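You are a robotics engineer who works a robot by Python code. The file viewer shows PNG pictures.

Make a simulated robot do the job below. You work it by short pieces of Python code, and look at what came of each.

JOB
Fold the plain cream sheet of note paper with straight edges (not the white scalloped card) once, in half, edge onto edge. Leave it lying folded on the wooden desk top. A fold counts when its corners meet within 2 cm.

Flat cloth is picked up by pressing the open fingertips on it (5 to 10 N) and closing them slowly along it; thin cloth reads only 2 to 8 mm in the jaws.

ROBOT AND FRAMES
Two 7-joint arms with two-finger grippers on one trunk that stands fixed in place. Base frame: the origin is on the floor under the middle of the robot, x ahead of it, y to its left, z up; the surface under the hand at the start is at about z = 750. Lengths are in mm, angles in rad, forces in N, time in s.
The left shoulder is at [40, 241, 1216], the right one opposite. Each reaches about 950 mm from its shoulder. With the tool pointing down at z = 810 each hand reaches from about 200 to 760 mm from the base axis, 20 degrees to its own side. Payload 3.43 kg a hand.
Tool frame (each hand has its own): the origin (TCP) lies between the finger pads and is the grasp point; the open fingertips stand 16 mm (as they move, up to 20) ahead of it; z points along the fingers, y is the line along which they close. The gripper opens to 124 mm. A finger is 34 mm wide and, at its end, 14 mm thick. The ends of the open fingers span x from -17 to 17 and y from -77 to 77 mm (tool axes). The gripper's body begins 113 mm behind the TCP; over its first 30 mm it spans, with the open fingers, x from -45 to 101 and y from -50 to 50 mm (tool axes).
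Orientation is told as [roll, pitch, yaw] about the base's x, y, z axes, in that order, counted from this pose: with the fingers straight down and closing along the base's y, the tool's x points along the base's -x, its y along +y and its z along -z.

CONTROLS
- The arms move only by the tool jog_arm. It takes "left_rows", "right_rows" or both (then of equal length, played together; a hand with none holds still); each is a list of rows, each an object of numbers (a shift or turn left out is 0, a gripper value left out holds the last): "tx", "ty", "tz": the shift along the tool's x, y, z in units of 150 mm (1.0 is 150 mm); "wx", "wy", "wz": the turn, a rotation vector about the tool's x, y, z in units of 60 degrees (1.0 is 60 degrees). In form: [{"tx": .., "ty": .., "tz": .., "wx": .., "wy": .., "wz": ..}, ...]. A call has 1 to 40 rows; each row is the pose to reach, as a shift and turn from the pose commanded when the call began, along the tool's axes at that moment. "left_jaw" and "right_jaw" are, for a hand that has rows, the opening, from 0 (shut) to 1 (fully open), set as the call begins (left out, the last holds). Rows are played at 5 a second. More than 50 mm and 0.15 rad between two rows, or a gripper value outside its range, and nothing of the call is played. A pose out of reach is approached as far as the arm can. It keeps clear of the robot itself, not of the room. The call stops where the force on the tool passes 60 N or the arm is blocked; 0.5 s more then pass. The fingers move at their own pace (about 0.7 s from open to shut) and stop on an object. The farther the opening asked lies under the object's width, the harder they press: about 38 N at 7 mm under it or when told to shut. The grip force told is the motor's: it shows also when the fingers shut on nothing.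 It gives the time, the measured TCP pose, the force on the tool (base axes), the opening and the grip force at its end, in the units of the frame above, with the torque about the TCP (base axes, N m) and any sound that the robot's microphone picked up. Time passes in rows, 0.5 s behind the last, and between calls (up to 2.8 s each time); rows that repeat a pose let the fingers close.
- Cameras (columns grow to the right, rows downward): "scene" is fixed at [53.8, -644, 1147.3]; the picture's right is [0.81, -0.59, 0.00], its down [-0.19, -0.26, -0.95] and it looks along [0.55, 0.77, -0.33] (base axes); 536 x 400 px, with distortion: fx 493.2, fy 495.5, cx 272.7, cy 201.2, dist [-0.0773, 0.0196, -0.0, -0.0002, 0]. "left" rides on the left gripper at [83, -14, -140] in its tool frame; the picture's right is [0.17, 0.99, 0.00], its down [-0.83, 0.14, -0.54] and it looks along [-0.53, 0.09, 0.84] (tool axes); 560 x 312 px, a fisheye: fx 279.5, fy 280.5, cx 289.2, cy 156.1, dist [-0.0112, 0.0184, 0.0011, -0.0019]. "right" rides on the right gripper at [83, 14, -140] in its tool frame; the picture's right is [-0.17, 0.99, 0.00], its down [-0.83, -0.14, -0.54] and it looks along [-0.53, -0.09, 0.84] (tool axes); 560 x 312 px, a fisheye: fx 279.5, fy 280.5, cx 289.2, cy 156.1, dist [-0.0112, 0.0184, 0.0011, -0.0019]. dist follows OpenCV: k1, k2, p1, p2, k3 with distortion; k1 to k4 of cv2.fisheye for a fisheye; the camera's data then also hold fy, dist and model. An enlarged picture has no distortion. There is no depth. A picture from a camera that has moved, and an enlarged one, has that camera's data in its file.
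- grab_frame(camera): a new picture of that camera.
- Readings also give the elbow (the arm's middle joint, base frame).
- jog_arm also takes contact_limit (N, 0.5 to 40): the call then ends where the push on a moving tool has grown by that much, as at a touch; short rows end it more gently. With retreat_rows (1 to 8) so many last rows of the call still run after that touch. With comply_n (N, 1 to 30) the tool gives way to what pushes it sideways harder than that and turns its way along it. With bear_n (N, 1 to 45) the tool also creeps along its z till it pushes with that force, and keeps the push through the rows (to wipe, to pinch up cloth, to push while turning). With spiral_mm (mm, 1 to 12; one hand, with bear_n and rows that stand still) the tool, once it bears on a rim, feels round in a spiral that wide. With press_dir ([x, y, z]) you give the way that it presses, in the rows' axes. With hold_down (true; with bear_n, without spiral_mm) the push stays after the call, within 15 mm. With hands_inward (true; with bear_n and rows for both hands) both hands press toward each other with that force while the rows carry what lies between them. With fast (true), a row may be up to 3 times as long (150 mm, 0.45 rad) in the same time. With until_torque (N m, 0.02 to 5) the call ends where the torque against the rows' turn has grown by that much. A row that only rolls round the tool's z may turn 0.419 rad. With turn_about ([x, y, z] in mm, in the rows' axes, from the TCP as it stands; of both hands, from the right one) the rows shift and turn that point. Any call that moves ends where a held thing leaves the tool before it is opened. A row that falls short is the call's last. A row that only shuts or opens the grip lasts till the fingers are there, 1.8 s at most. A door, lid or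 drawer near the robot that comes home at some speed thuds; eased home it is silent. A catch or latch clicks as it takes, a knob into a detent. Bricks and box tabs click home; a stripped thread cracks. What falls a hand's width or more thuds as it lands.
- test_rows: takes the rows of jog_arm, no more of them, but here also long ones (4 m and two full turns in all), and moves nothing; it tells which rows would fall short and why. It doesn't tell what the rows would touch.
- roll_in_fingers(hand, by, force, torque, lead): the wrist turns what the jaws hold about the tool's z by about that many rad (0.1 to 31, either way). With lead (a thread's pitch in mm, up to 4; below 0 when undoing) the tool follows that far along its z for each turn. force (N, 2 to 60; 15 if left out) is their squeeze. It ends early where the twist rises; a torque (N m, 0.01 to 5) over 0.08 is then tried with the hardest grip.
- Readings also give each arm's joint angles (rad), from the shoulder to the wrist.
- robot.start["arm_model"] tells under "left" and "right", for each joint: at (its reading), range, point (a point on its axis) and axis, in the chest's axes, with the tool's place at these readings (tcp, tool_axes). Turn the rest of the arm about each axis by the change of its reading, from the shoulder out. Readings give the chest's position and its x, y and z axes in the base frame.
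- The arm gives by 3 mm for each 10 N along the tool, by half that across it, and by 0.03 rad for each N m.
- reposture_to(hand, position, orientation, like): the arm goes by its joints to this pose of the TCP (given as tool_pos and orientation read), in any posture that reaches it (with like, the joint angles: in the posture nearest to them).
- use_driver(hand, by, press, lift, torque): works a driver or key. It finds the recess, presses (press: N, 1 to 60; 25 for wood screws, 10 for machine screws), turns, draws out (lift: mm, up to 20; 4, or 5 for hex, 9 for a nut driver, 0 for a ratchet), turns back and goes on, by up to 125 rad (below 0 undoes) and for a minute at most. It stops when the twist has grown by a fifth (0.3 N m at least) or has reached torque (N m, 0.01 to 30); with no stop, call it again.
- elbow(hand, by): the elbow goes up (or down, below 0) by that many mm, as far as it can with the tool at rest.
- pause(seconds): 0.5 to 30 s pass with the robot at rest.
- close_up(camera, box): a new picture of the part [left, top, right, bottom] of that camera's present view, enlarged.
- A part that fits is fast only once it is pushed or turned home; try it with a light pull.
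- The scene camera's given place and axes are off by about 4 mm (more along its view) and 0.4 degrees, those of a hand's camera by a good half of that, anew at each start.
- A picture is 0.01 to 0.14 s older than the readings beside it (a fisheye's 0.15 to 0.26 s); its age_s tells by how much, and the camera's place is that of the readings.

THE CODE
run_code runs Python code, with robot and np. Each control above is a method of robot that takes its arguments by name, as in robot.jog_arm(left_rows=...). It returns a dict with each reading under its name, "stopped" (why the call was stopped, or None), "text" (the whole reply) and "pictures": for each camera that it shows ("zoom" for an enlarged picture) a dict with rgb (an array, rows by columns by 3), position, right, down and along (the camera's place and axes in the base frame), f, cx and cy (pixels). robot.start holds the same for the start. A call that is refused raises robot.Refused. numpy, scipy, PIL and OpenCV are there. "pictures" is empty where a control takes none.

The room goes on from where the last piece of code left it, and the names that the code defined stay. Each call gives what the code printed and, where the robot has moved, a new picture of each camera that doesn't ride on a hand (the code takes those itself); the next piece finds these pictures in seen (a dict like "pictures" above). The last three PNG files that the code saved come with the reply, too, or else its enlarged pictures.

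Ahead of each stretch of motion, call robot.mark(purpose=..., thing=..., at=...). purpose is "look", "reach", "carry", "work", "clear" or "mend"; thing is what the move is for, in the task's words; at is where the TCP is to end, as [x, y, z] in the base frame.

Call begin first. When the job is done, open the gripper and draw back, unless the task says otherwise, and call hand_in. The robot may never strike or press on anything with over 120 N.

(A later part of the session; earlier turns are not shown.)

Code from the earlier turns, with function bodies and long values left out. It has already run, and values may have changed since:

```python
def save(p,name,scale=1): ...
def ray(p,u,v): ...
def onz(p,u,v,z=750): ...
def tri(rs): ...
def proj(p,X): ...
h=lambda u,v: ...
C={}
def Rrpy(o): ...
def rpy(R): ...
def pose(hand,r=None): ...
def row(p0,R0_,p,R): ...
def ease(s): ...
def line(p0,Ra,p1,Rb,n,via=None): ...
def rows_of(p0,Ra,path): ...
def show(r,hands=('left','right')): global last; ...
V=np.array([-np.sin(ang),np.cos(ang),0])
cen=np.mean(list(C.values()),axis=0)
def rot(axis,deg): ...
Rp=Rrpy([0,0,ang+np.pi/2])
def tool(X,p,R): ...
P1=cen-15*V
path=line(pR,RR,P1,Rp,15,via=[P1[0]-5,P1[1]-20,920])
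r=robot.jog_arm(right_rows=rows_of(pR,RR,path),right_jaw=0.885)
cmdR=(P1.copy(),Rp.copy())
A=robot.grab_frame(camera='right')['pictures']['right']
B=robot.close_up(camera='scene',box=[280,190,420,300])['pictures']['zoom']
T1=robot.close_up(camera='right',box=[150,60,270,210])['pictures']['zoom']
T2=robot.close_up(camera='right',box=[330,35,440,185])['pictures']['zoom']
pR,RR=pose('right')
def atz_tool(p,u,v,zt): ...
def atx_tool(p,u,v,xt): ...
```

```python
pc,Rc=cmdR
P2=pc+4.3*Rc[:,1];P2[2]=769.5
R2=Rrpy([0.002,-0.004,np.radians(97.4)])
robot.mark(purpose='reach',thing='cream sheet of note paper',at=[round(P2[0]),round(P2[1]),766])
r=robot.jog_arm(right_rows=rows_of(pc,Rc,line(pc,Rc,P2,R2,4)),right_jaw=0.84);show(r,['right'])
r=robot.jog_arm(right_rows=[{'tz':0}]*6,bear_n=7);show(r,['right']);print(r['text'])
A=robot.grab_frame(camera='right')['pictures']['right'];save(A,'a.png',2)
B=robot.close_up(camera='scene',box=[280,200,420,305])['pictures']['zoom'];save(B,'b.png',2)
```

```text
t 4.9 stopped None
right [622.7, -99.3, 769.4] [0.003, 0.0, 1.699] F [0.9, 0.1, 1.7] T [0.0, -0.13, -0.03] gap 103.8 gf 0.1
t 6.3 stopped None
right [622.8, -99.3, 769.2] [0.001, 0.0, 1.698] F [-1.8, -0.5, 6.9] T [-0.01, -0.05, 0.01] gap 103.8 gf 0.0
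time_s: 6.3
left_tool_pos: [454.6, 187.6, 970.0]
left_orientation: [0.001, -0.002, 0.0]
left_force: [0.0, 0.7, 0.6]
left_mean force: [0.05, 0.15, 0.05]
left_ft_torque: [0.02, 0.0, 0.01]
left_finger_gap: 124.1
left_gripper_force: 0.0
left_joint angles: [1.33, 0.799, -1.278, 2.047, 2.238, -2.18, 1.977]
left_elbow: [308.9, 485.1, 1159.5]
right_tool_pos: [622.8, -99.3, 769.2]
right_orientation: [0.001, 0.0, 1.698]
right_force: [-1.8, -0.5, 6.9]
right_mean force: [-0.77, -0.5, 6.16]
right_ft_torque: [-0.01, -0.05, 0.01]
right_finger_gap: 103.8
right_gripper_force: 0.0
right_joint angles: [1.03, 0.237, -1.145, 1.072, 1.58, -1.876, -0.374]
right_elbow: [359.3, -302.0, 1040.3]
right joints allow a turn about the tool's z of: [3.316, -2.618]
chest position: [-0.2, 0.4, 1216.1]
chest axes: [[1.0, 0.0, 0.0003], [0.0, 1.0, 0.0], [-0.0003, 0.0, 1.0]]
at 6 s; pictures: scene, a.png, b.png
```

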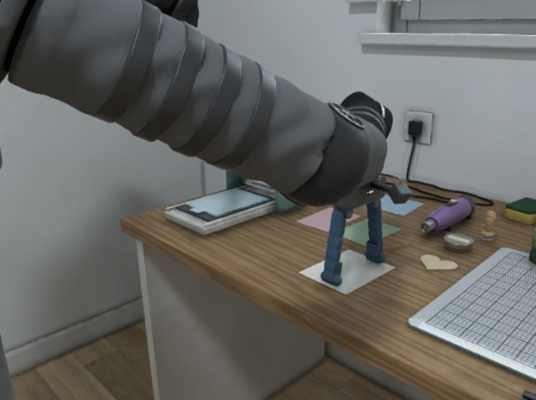

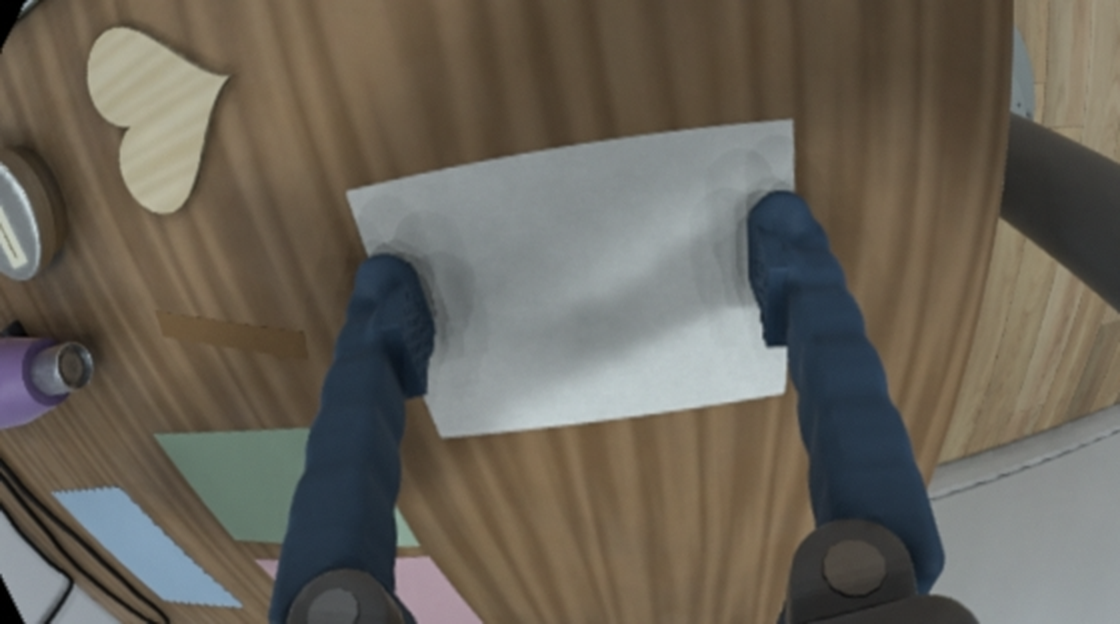

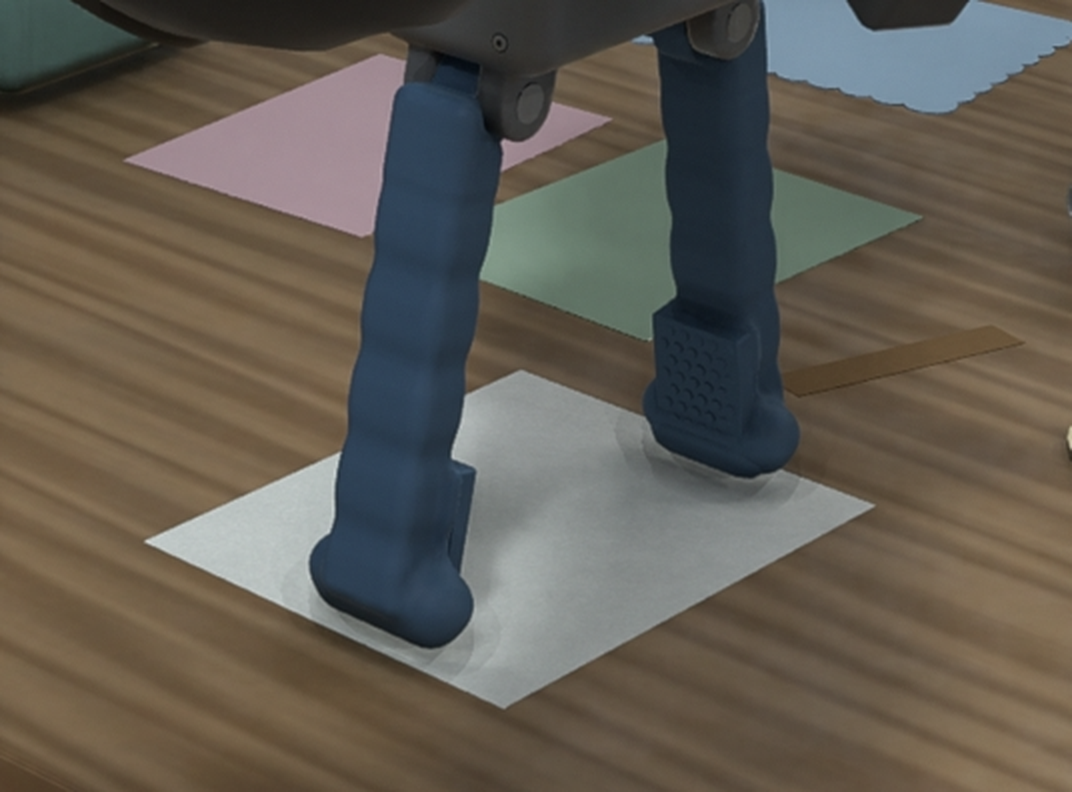

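```python
robot.mark(purpose='work',thing='cream sheet of note paper',at=[623,-99,769])
for j in (0.77,0.70):
    r=robot.jog_arm(right_rows=[{'tz':0}]*2,right_jaw=j,bear_n=7);show(r,['right'])
def look():
    global A,B
    A=robot.grab_frame(camera='right')['pictures']['right'];save(A,'a.png',2)
    B=robot.close_up(camera='scene',box=[280,200,420,305])['pictures']['zoom'];save(B,'b.png',2)
look()
```

```text
t 7.3 stopped None
right [621.9, -97.9, 770.1] [0.001, 0.0, 1.698] F [-1.1, -0.8, 6.3] T [-0.01, 0.05, 0.02] gap 94.5 gf 1.6
t 8.3 stopped None
right [622.1, -97.8, 770.6] [0.001, -0.002, 1.698] F [0.3, 1.4, 7.0] T [0.0, 0.05, -0.01] gap 84.9 gf 1.3
at 8 s; pictures: scene, a.png, b.png
```

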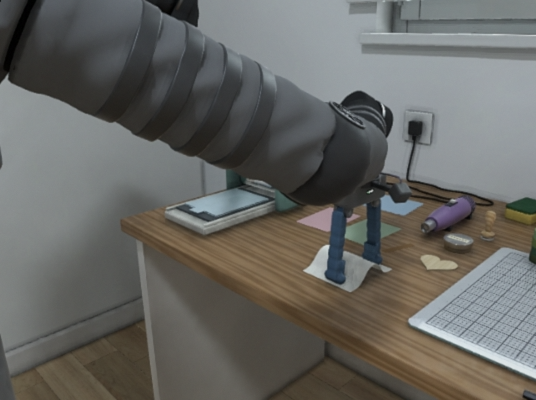

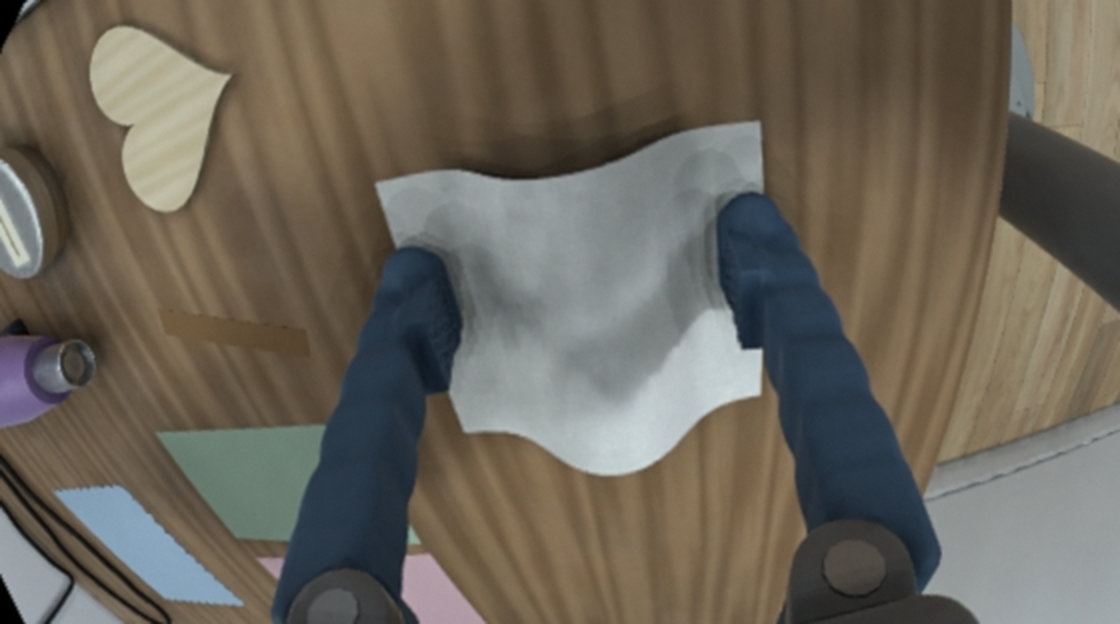

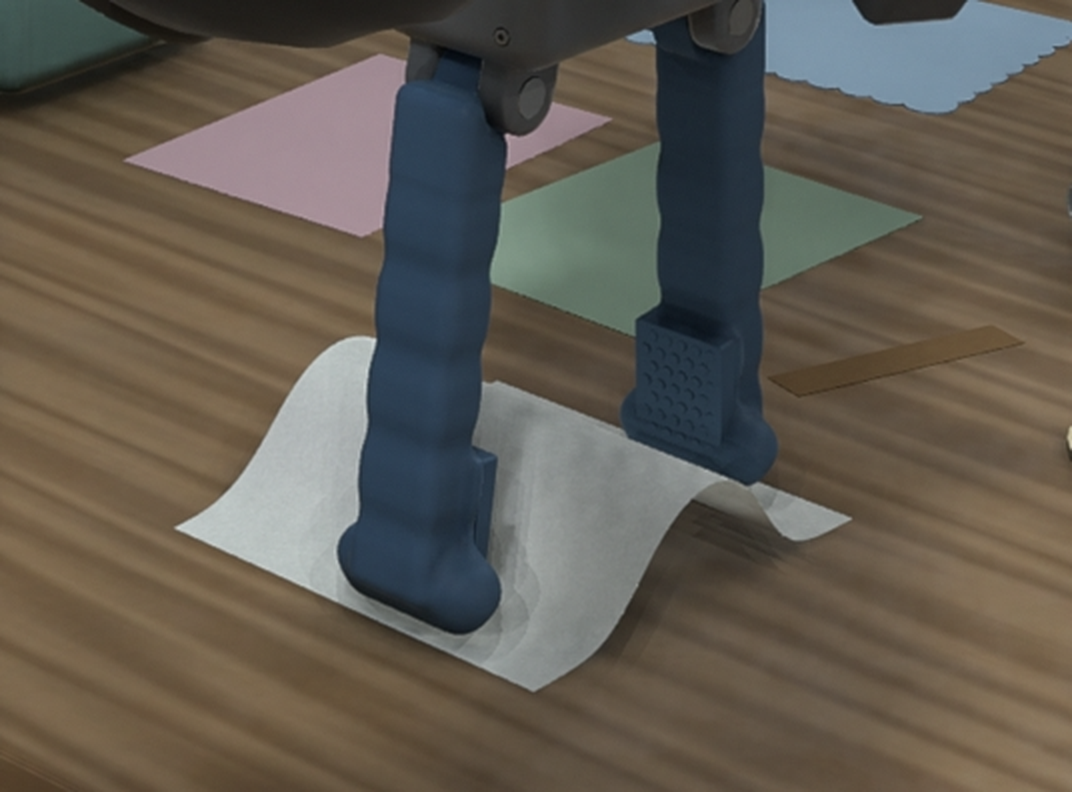

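```python
for j in (0.58,0.46,0.34):
    r=robot.jog_arm(right_rows=[{'tz':0}]*2,right_jaw=j,bear_n=6);show(r,['right'])
look()
```

```text
t 9.5 stopped None
right [621.7, -98.0, 771.5] [-0.001, -0.003, 1.699] F [-1.3, 0.1, 6.8] T [-0.01, 0.01, 0.01] gap 71.4 gf 0.4
t 10.9 stopped None
right [621.7, -98.2, 771.5] [-0.001, -0.003, 1.699] F [-1.0, -0.5, 7.3] T [-0.04, 0.02, 0.02] gap 54.8 gf 0.1
t 12.1 stopped None
right [621.3, -97.9, 771.1] [-0.001, -0.003, 1.699] F [-0.6, 0.6, 4.5] T [-0.04, 0.01, 0.0] gap 40.1 gf 0.7
at 12 s; pictures: scene, a.png, b.png
```

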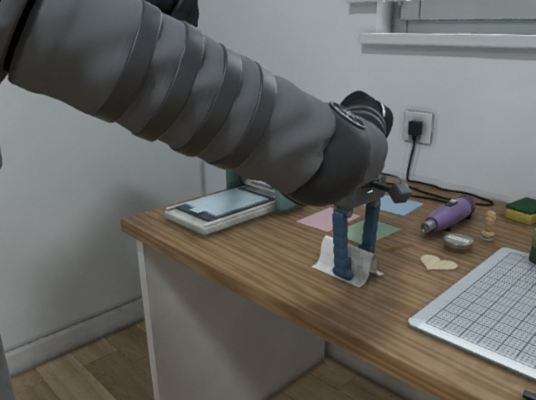

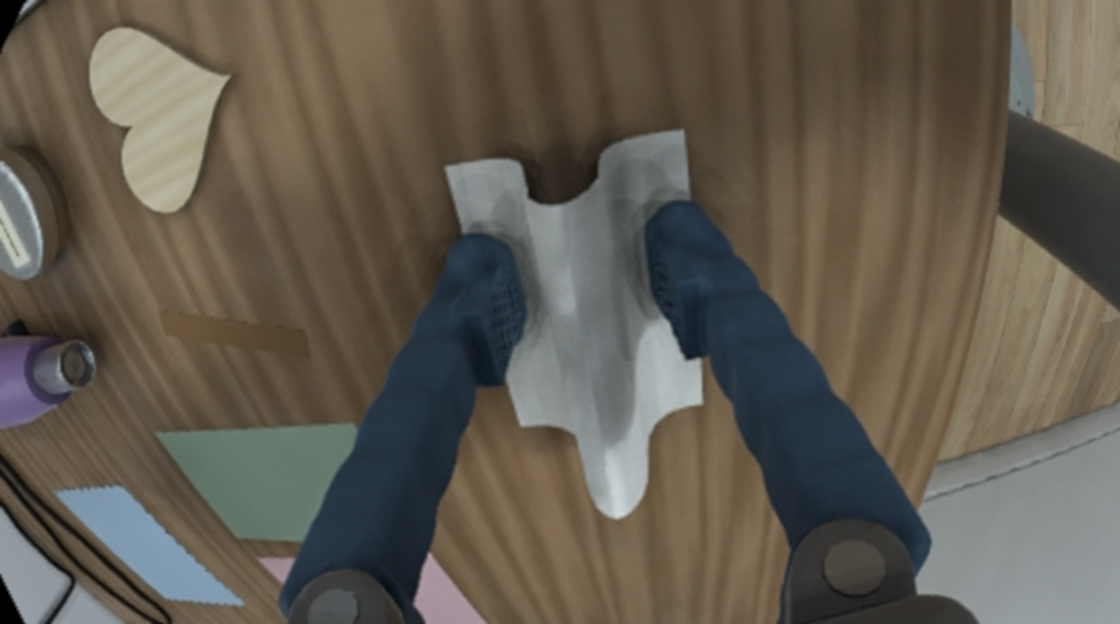

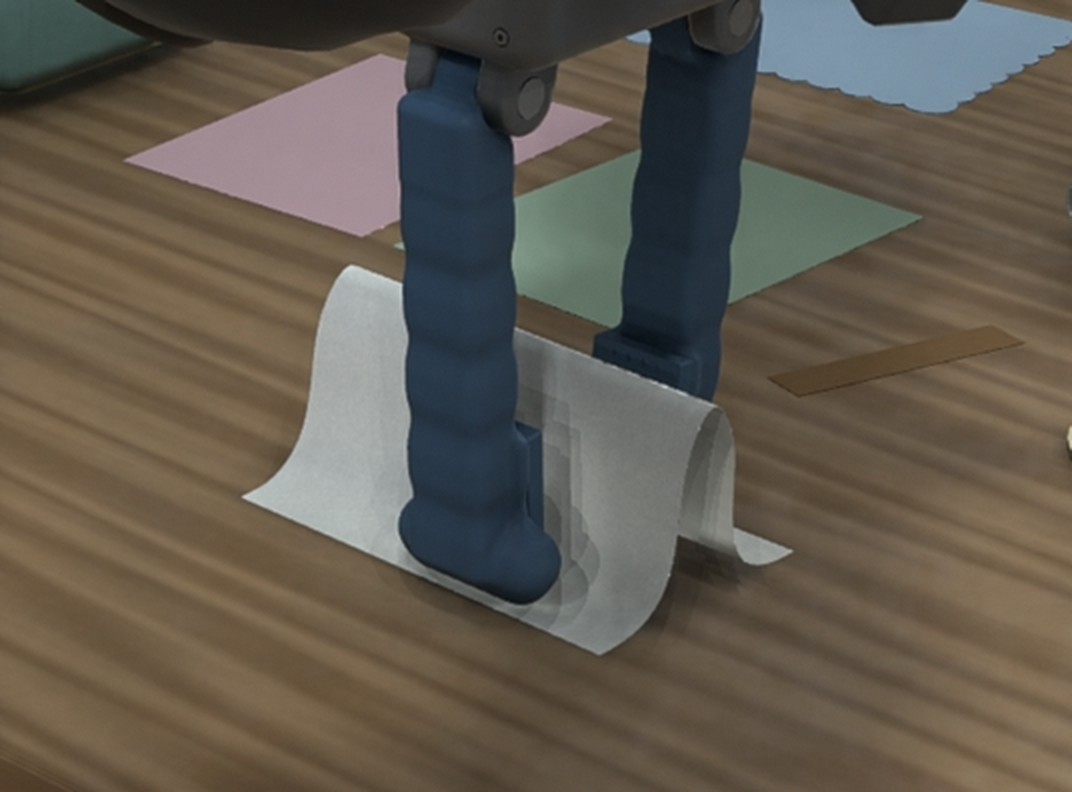

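```python
S1=robot.close_up(camera='scene',box=[335,240,395,292])['pictures']['zoom'];save(S1,'s1.png',2)
S2=robot.close_up(camera='right',box=[210,50,360,140])['pictures']['zoom'];save(S2,'s2.png',2)
S3=robot.close_up(camera='left',box=[75,95,165,185])['pictures']['zoom'];save(S3,'s3.png',2)
```

```text
at 12 s; pictures: s1.png, s2.png, s3.png
```

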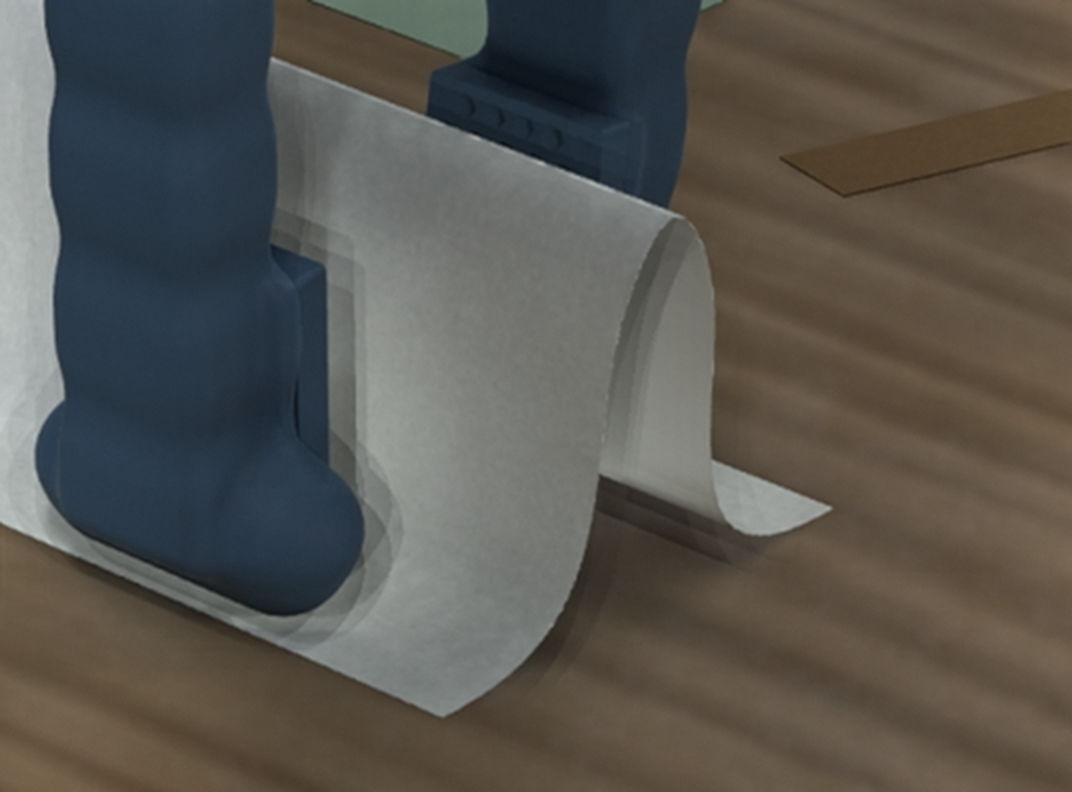

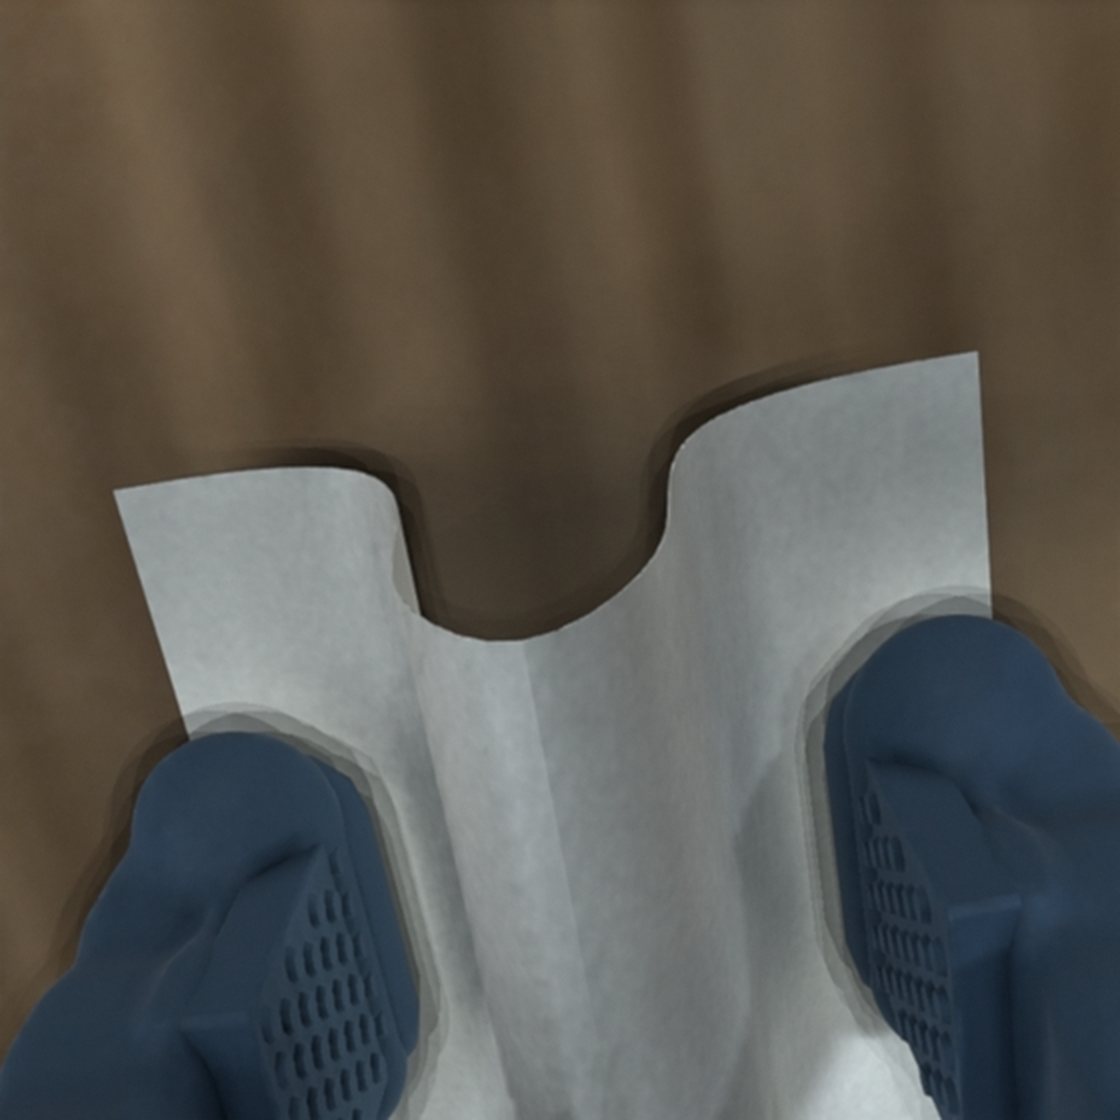

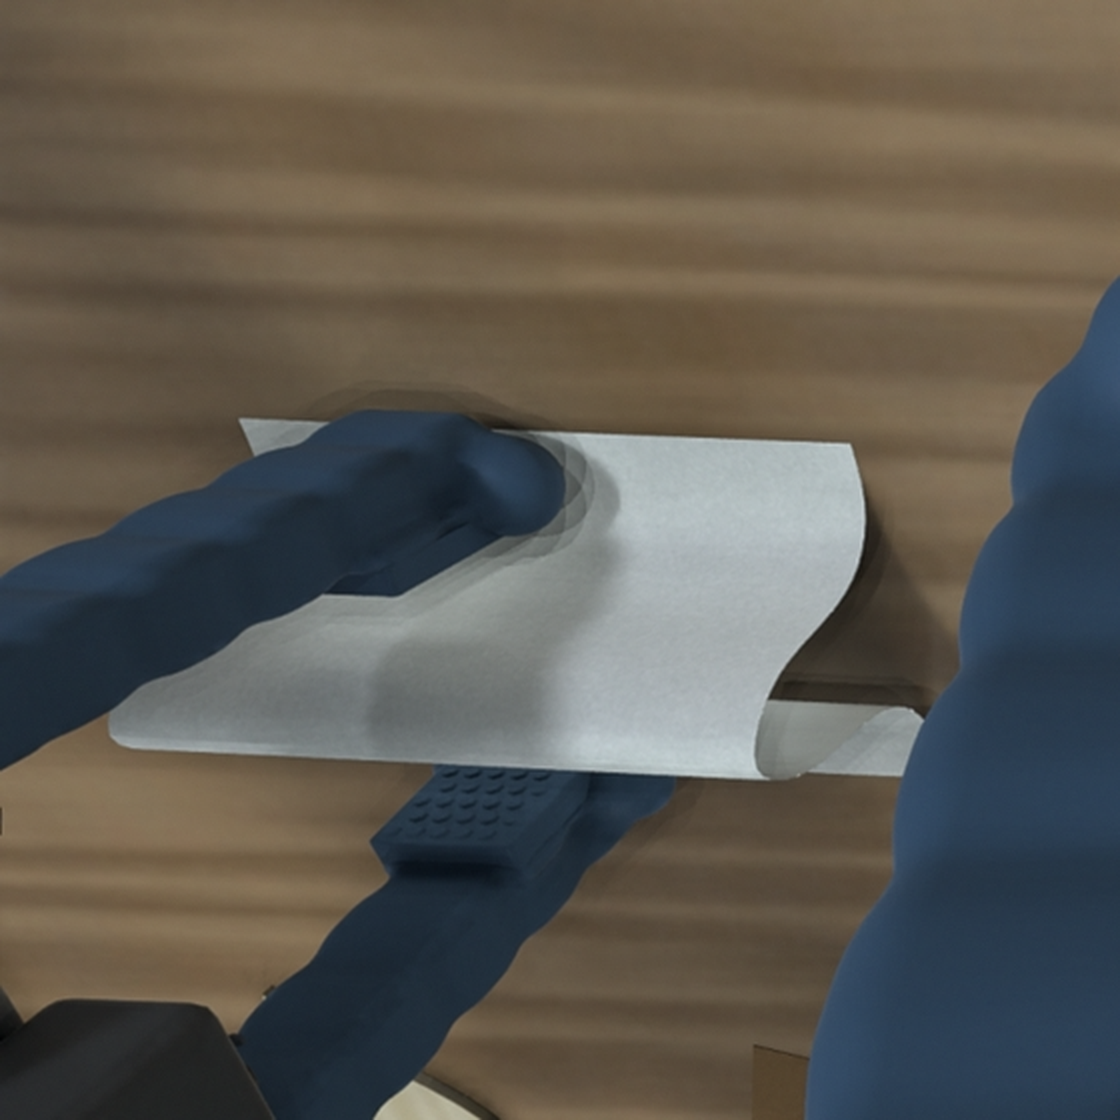

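```python
def look3():
    global A,B,S3
    A=robot.close_up(camera='right',box=[200,50,370,280])['pictures']['zoom'];save(A,'a.png',2)
    B=robot.close_up(camera='scene',box=[300,215,410,297])['pictures']['zoom'];save(B,'b.png',2)
    S3=robot.close_up(camera='left',box=[75,95,165,185])['pictures']['zoom'];save(S3,'s3.png',2)
r=robot.jog_arm(right_rows=[{'tz':-2.5/150},{'tz':-5/150}]);show(r,['right'])
look3()
```

```text
t 13.1 stopped None
right [621.7, -100.1, 772.8] [-0.001, -0.003, 1.699] F [0.3, 0.1, -0.1] T [-0.03, 0.03, -0.01] gap 40.1 gf 0.0
at 13 s; pictures: scene, a.png, b.png, s3.png
```

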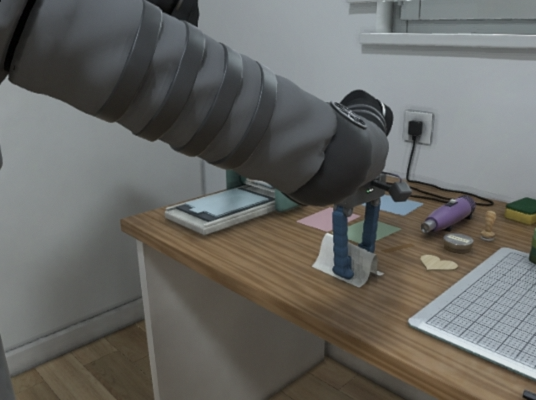

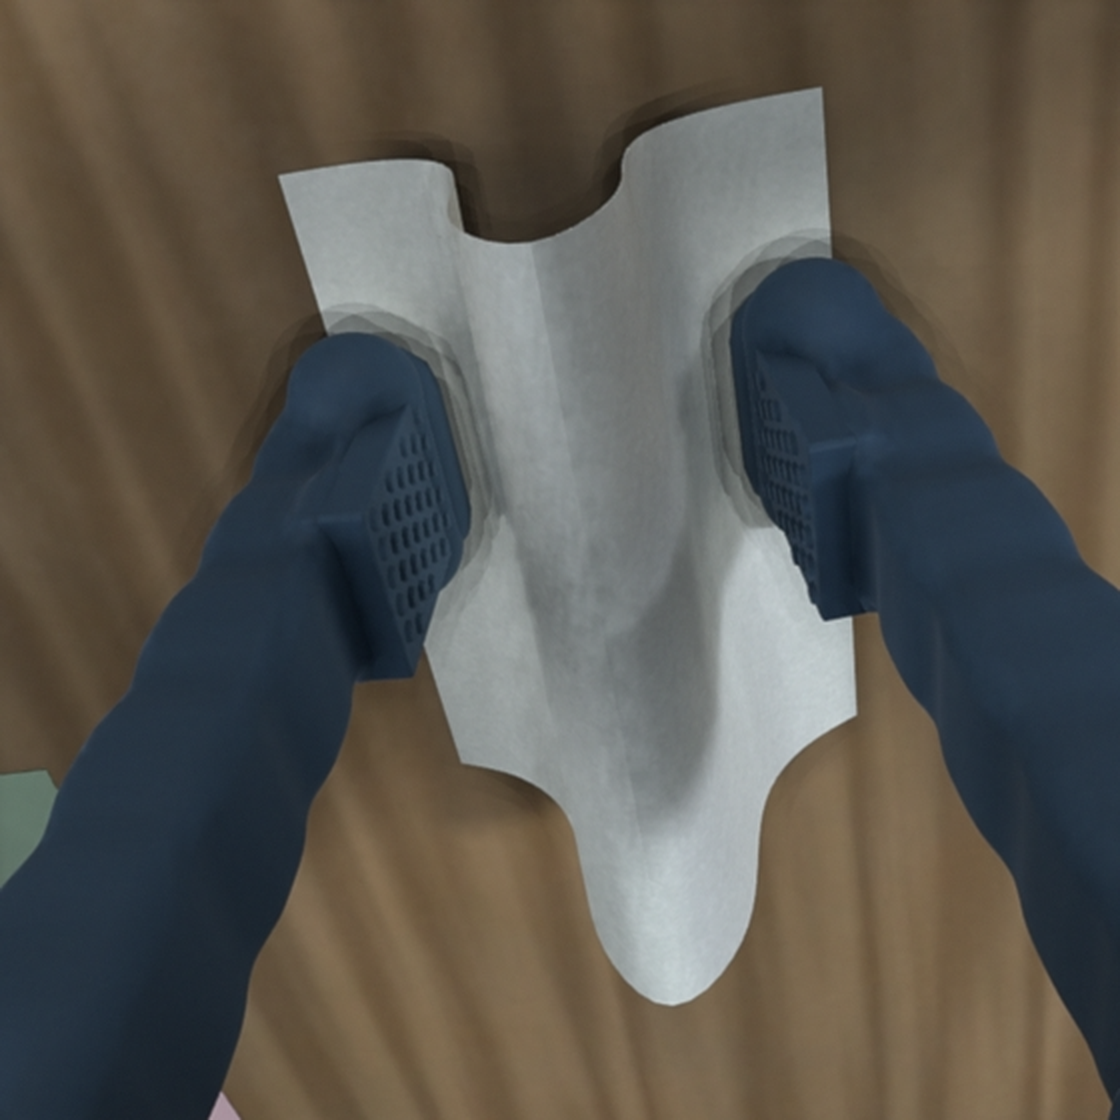

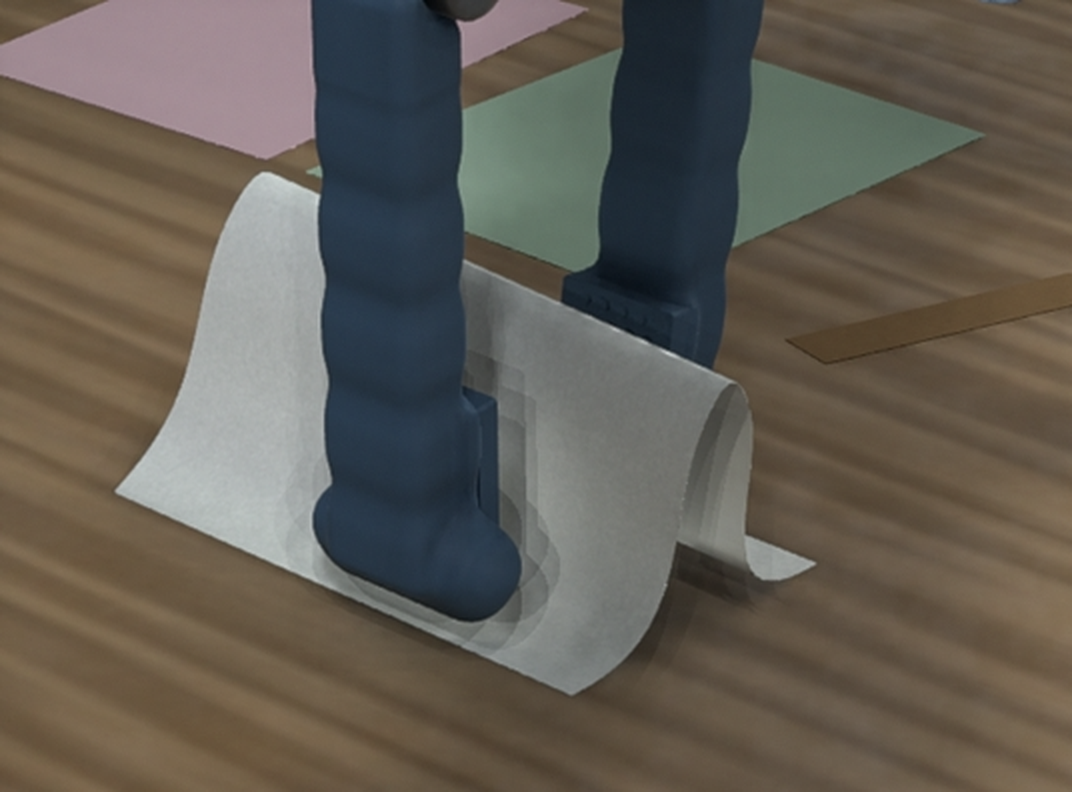

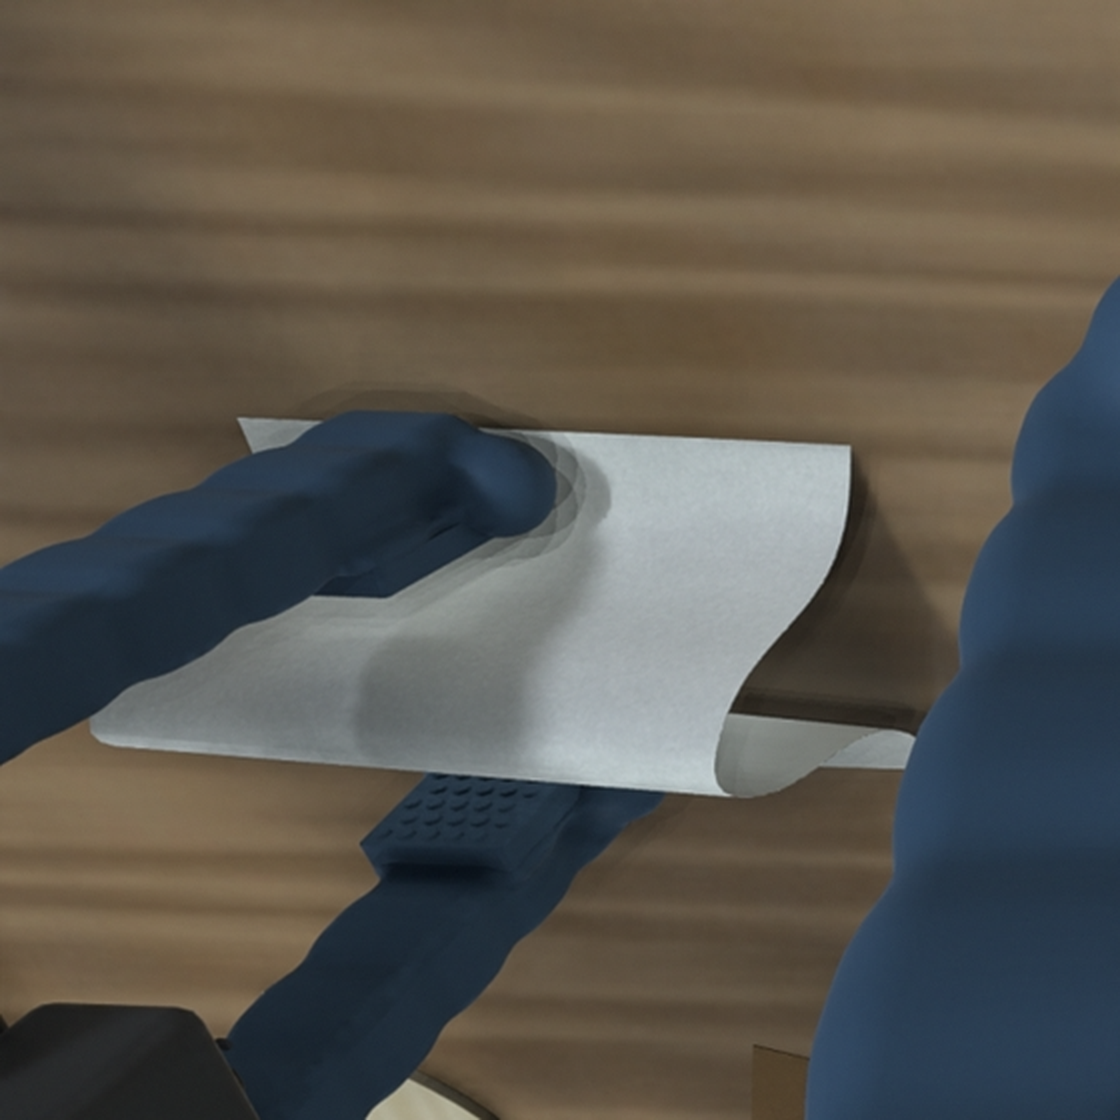

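```python
r=robot.jog_arm(right_rows=[{'tz':-0.5/150}],right_jaw=0.26);show(r,['right'])
r=robot.jog_arm(right_rows=[{'tz':-1.0/150}],right_jaw=0.18);show(r,['right'])
look3()
```

```text
t 18.2 stopped None
right [621.5, -99.4, 774.0] [-0.001, -0.003, 1.699] F [0.1, -0.7, -0.9] T [0.0, -0.02, -0.01] gap 29.9 gf 0.0
t 19.0 stopped None
right [621.5, -99.4, 774.0] [-0.001, -0.003, 1.699] F [0.1, 0.0, -0.1] T [0.0, 0.03, 0.0] gap 20.1 gf 0.3
at 19 s; pictures: scene, a.png, b.png, s3.png
```

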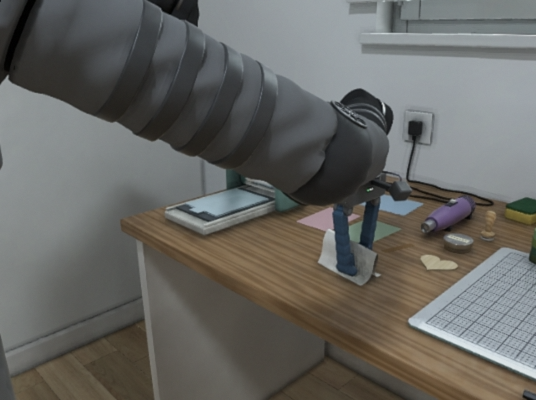

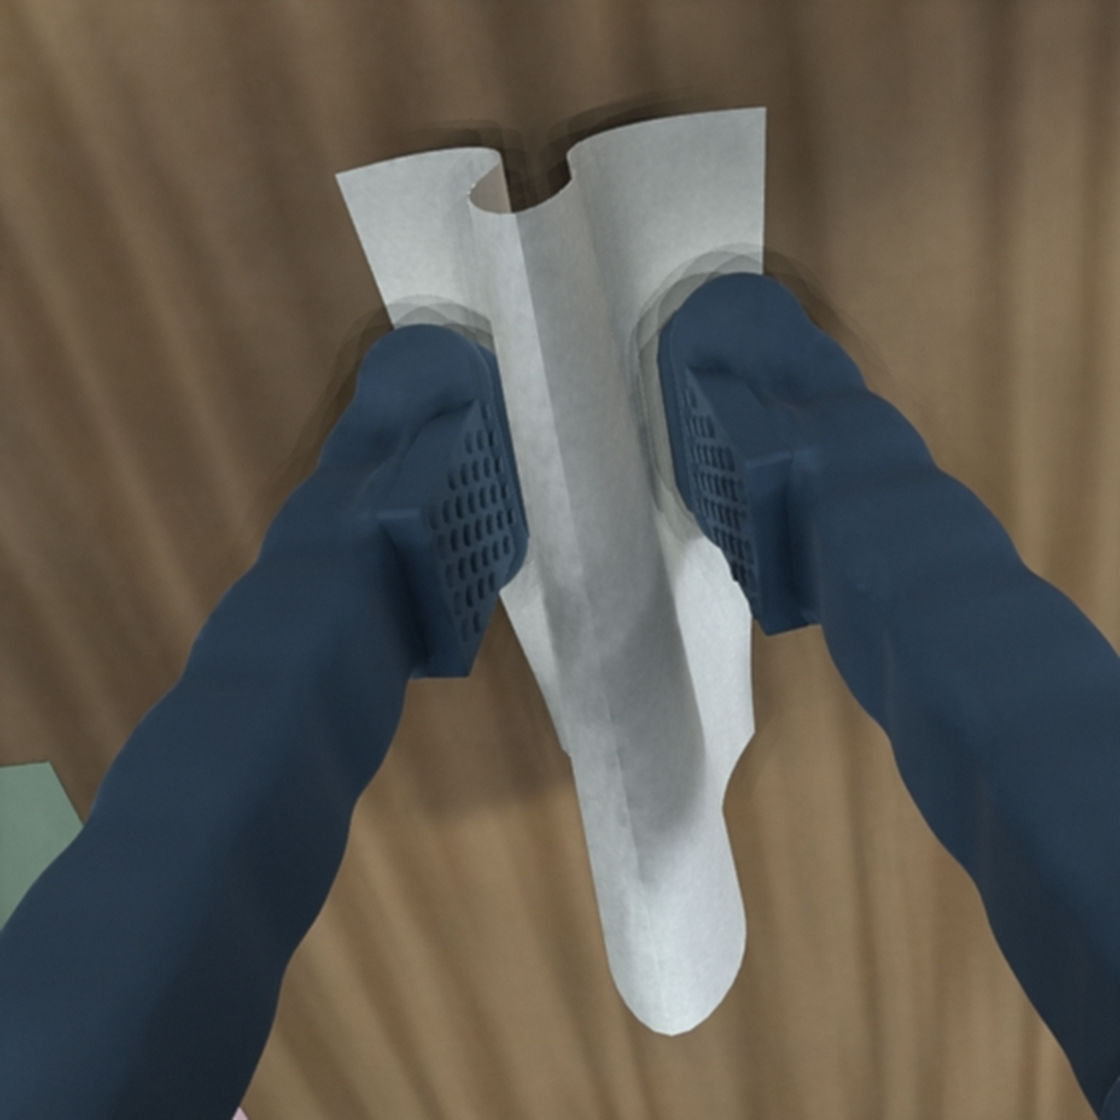

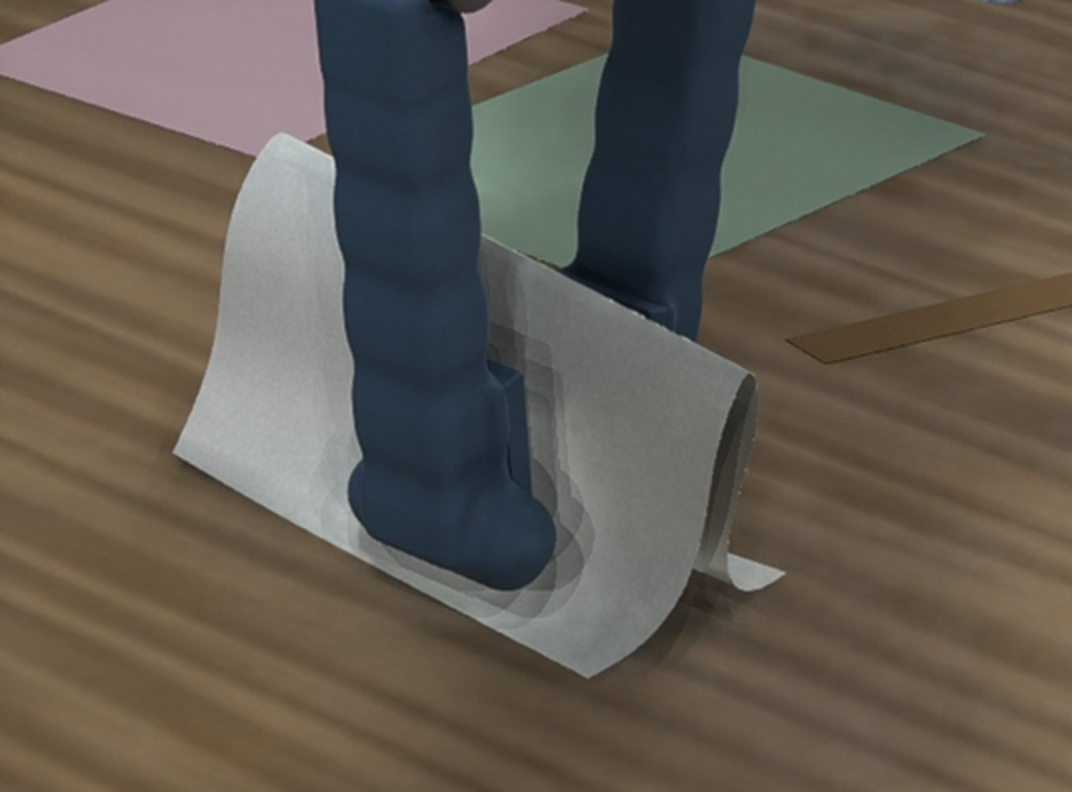

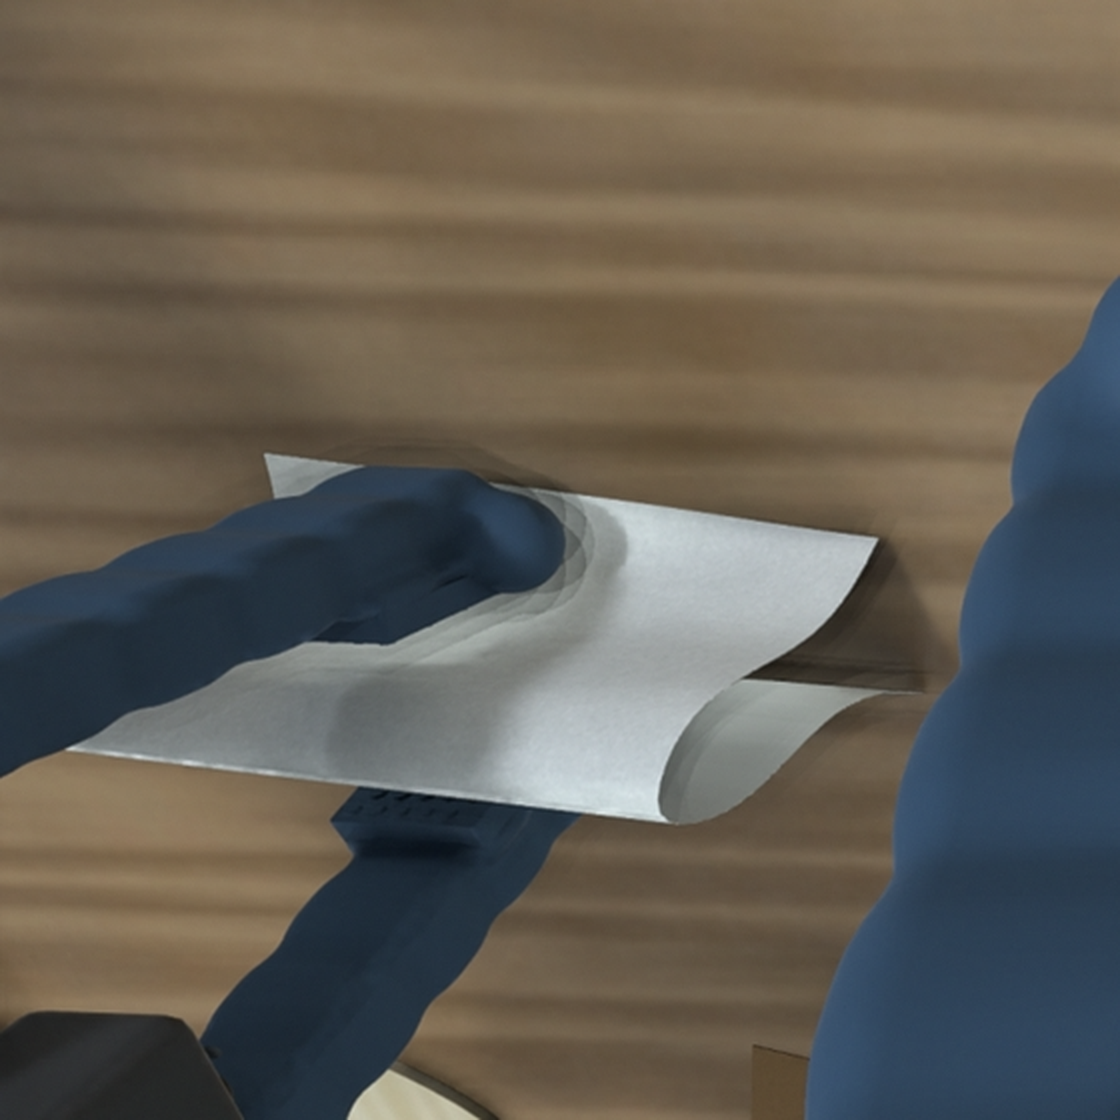

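```python
r=robot.jog_arm(right_rows=[{'tz':-3/150},{'tz':-6/150}]);show(r,['right'])
look3()
```

```text
t 19.8 stopped None
right [622.4, -99.2, 781.0] [-0.003, -0.003, 1.697] F [-0.7, -0.3, -0.8] T [-0.03, 0.01, 0.02] gap 20.1 gf 0.0
at 20 s; pictures: scene, a.png, b.png, s3.png
```

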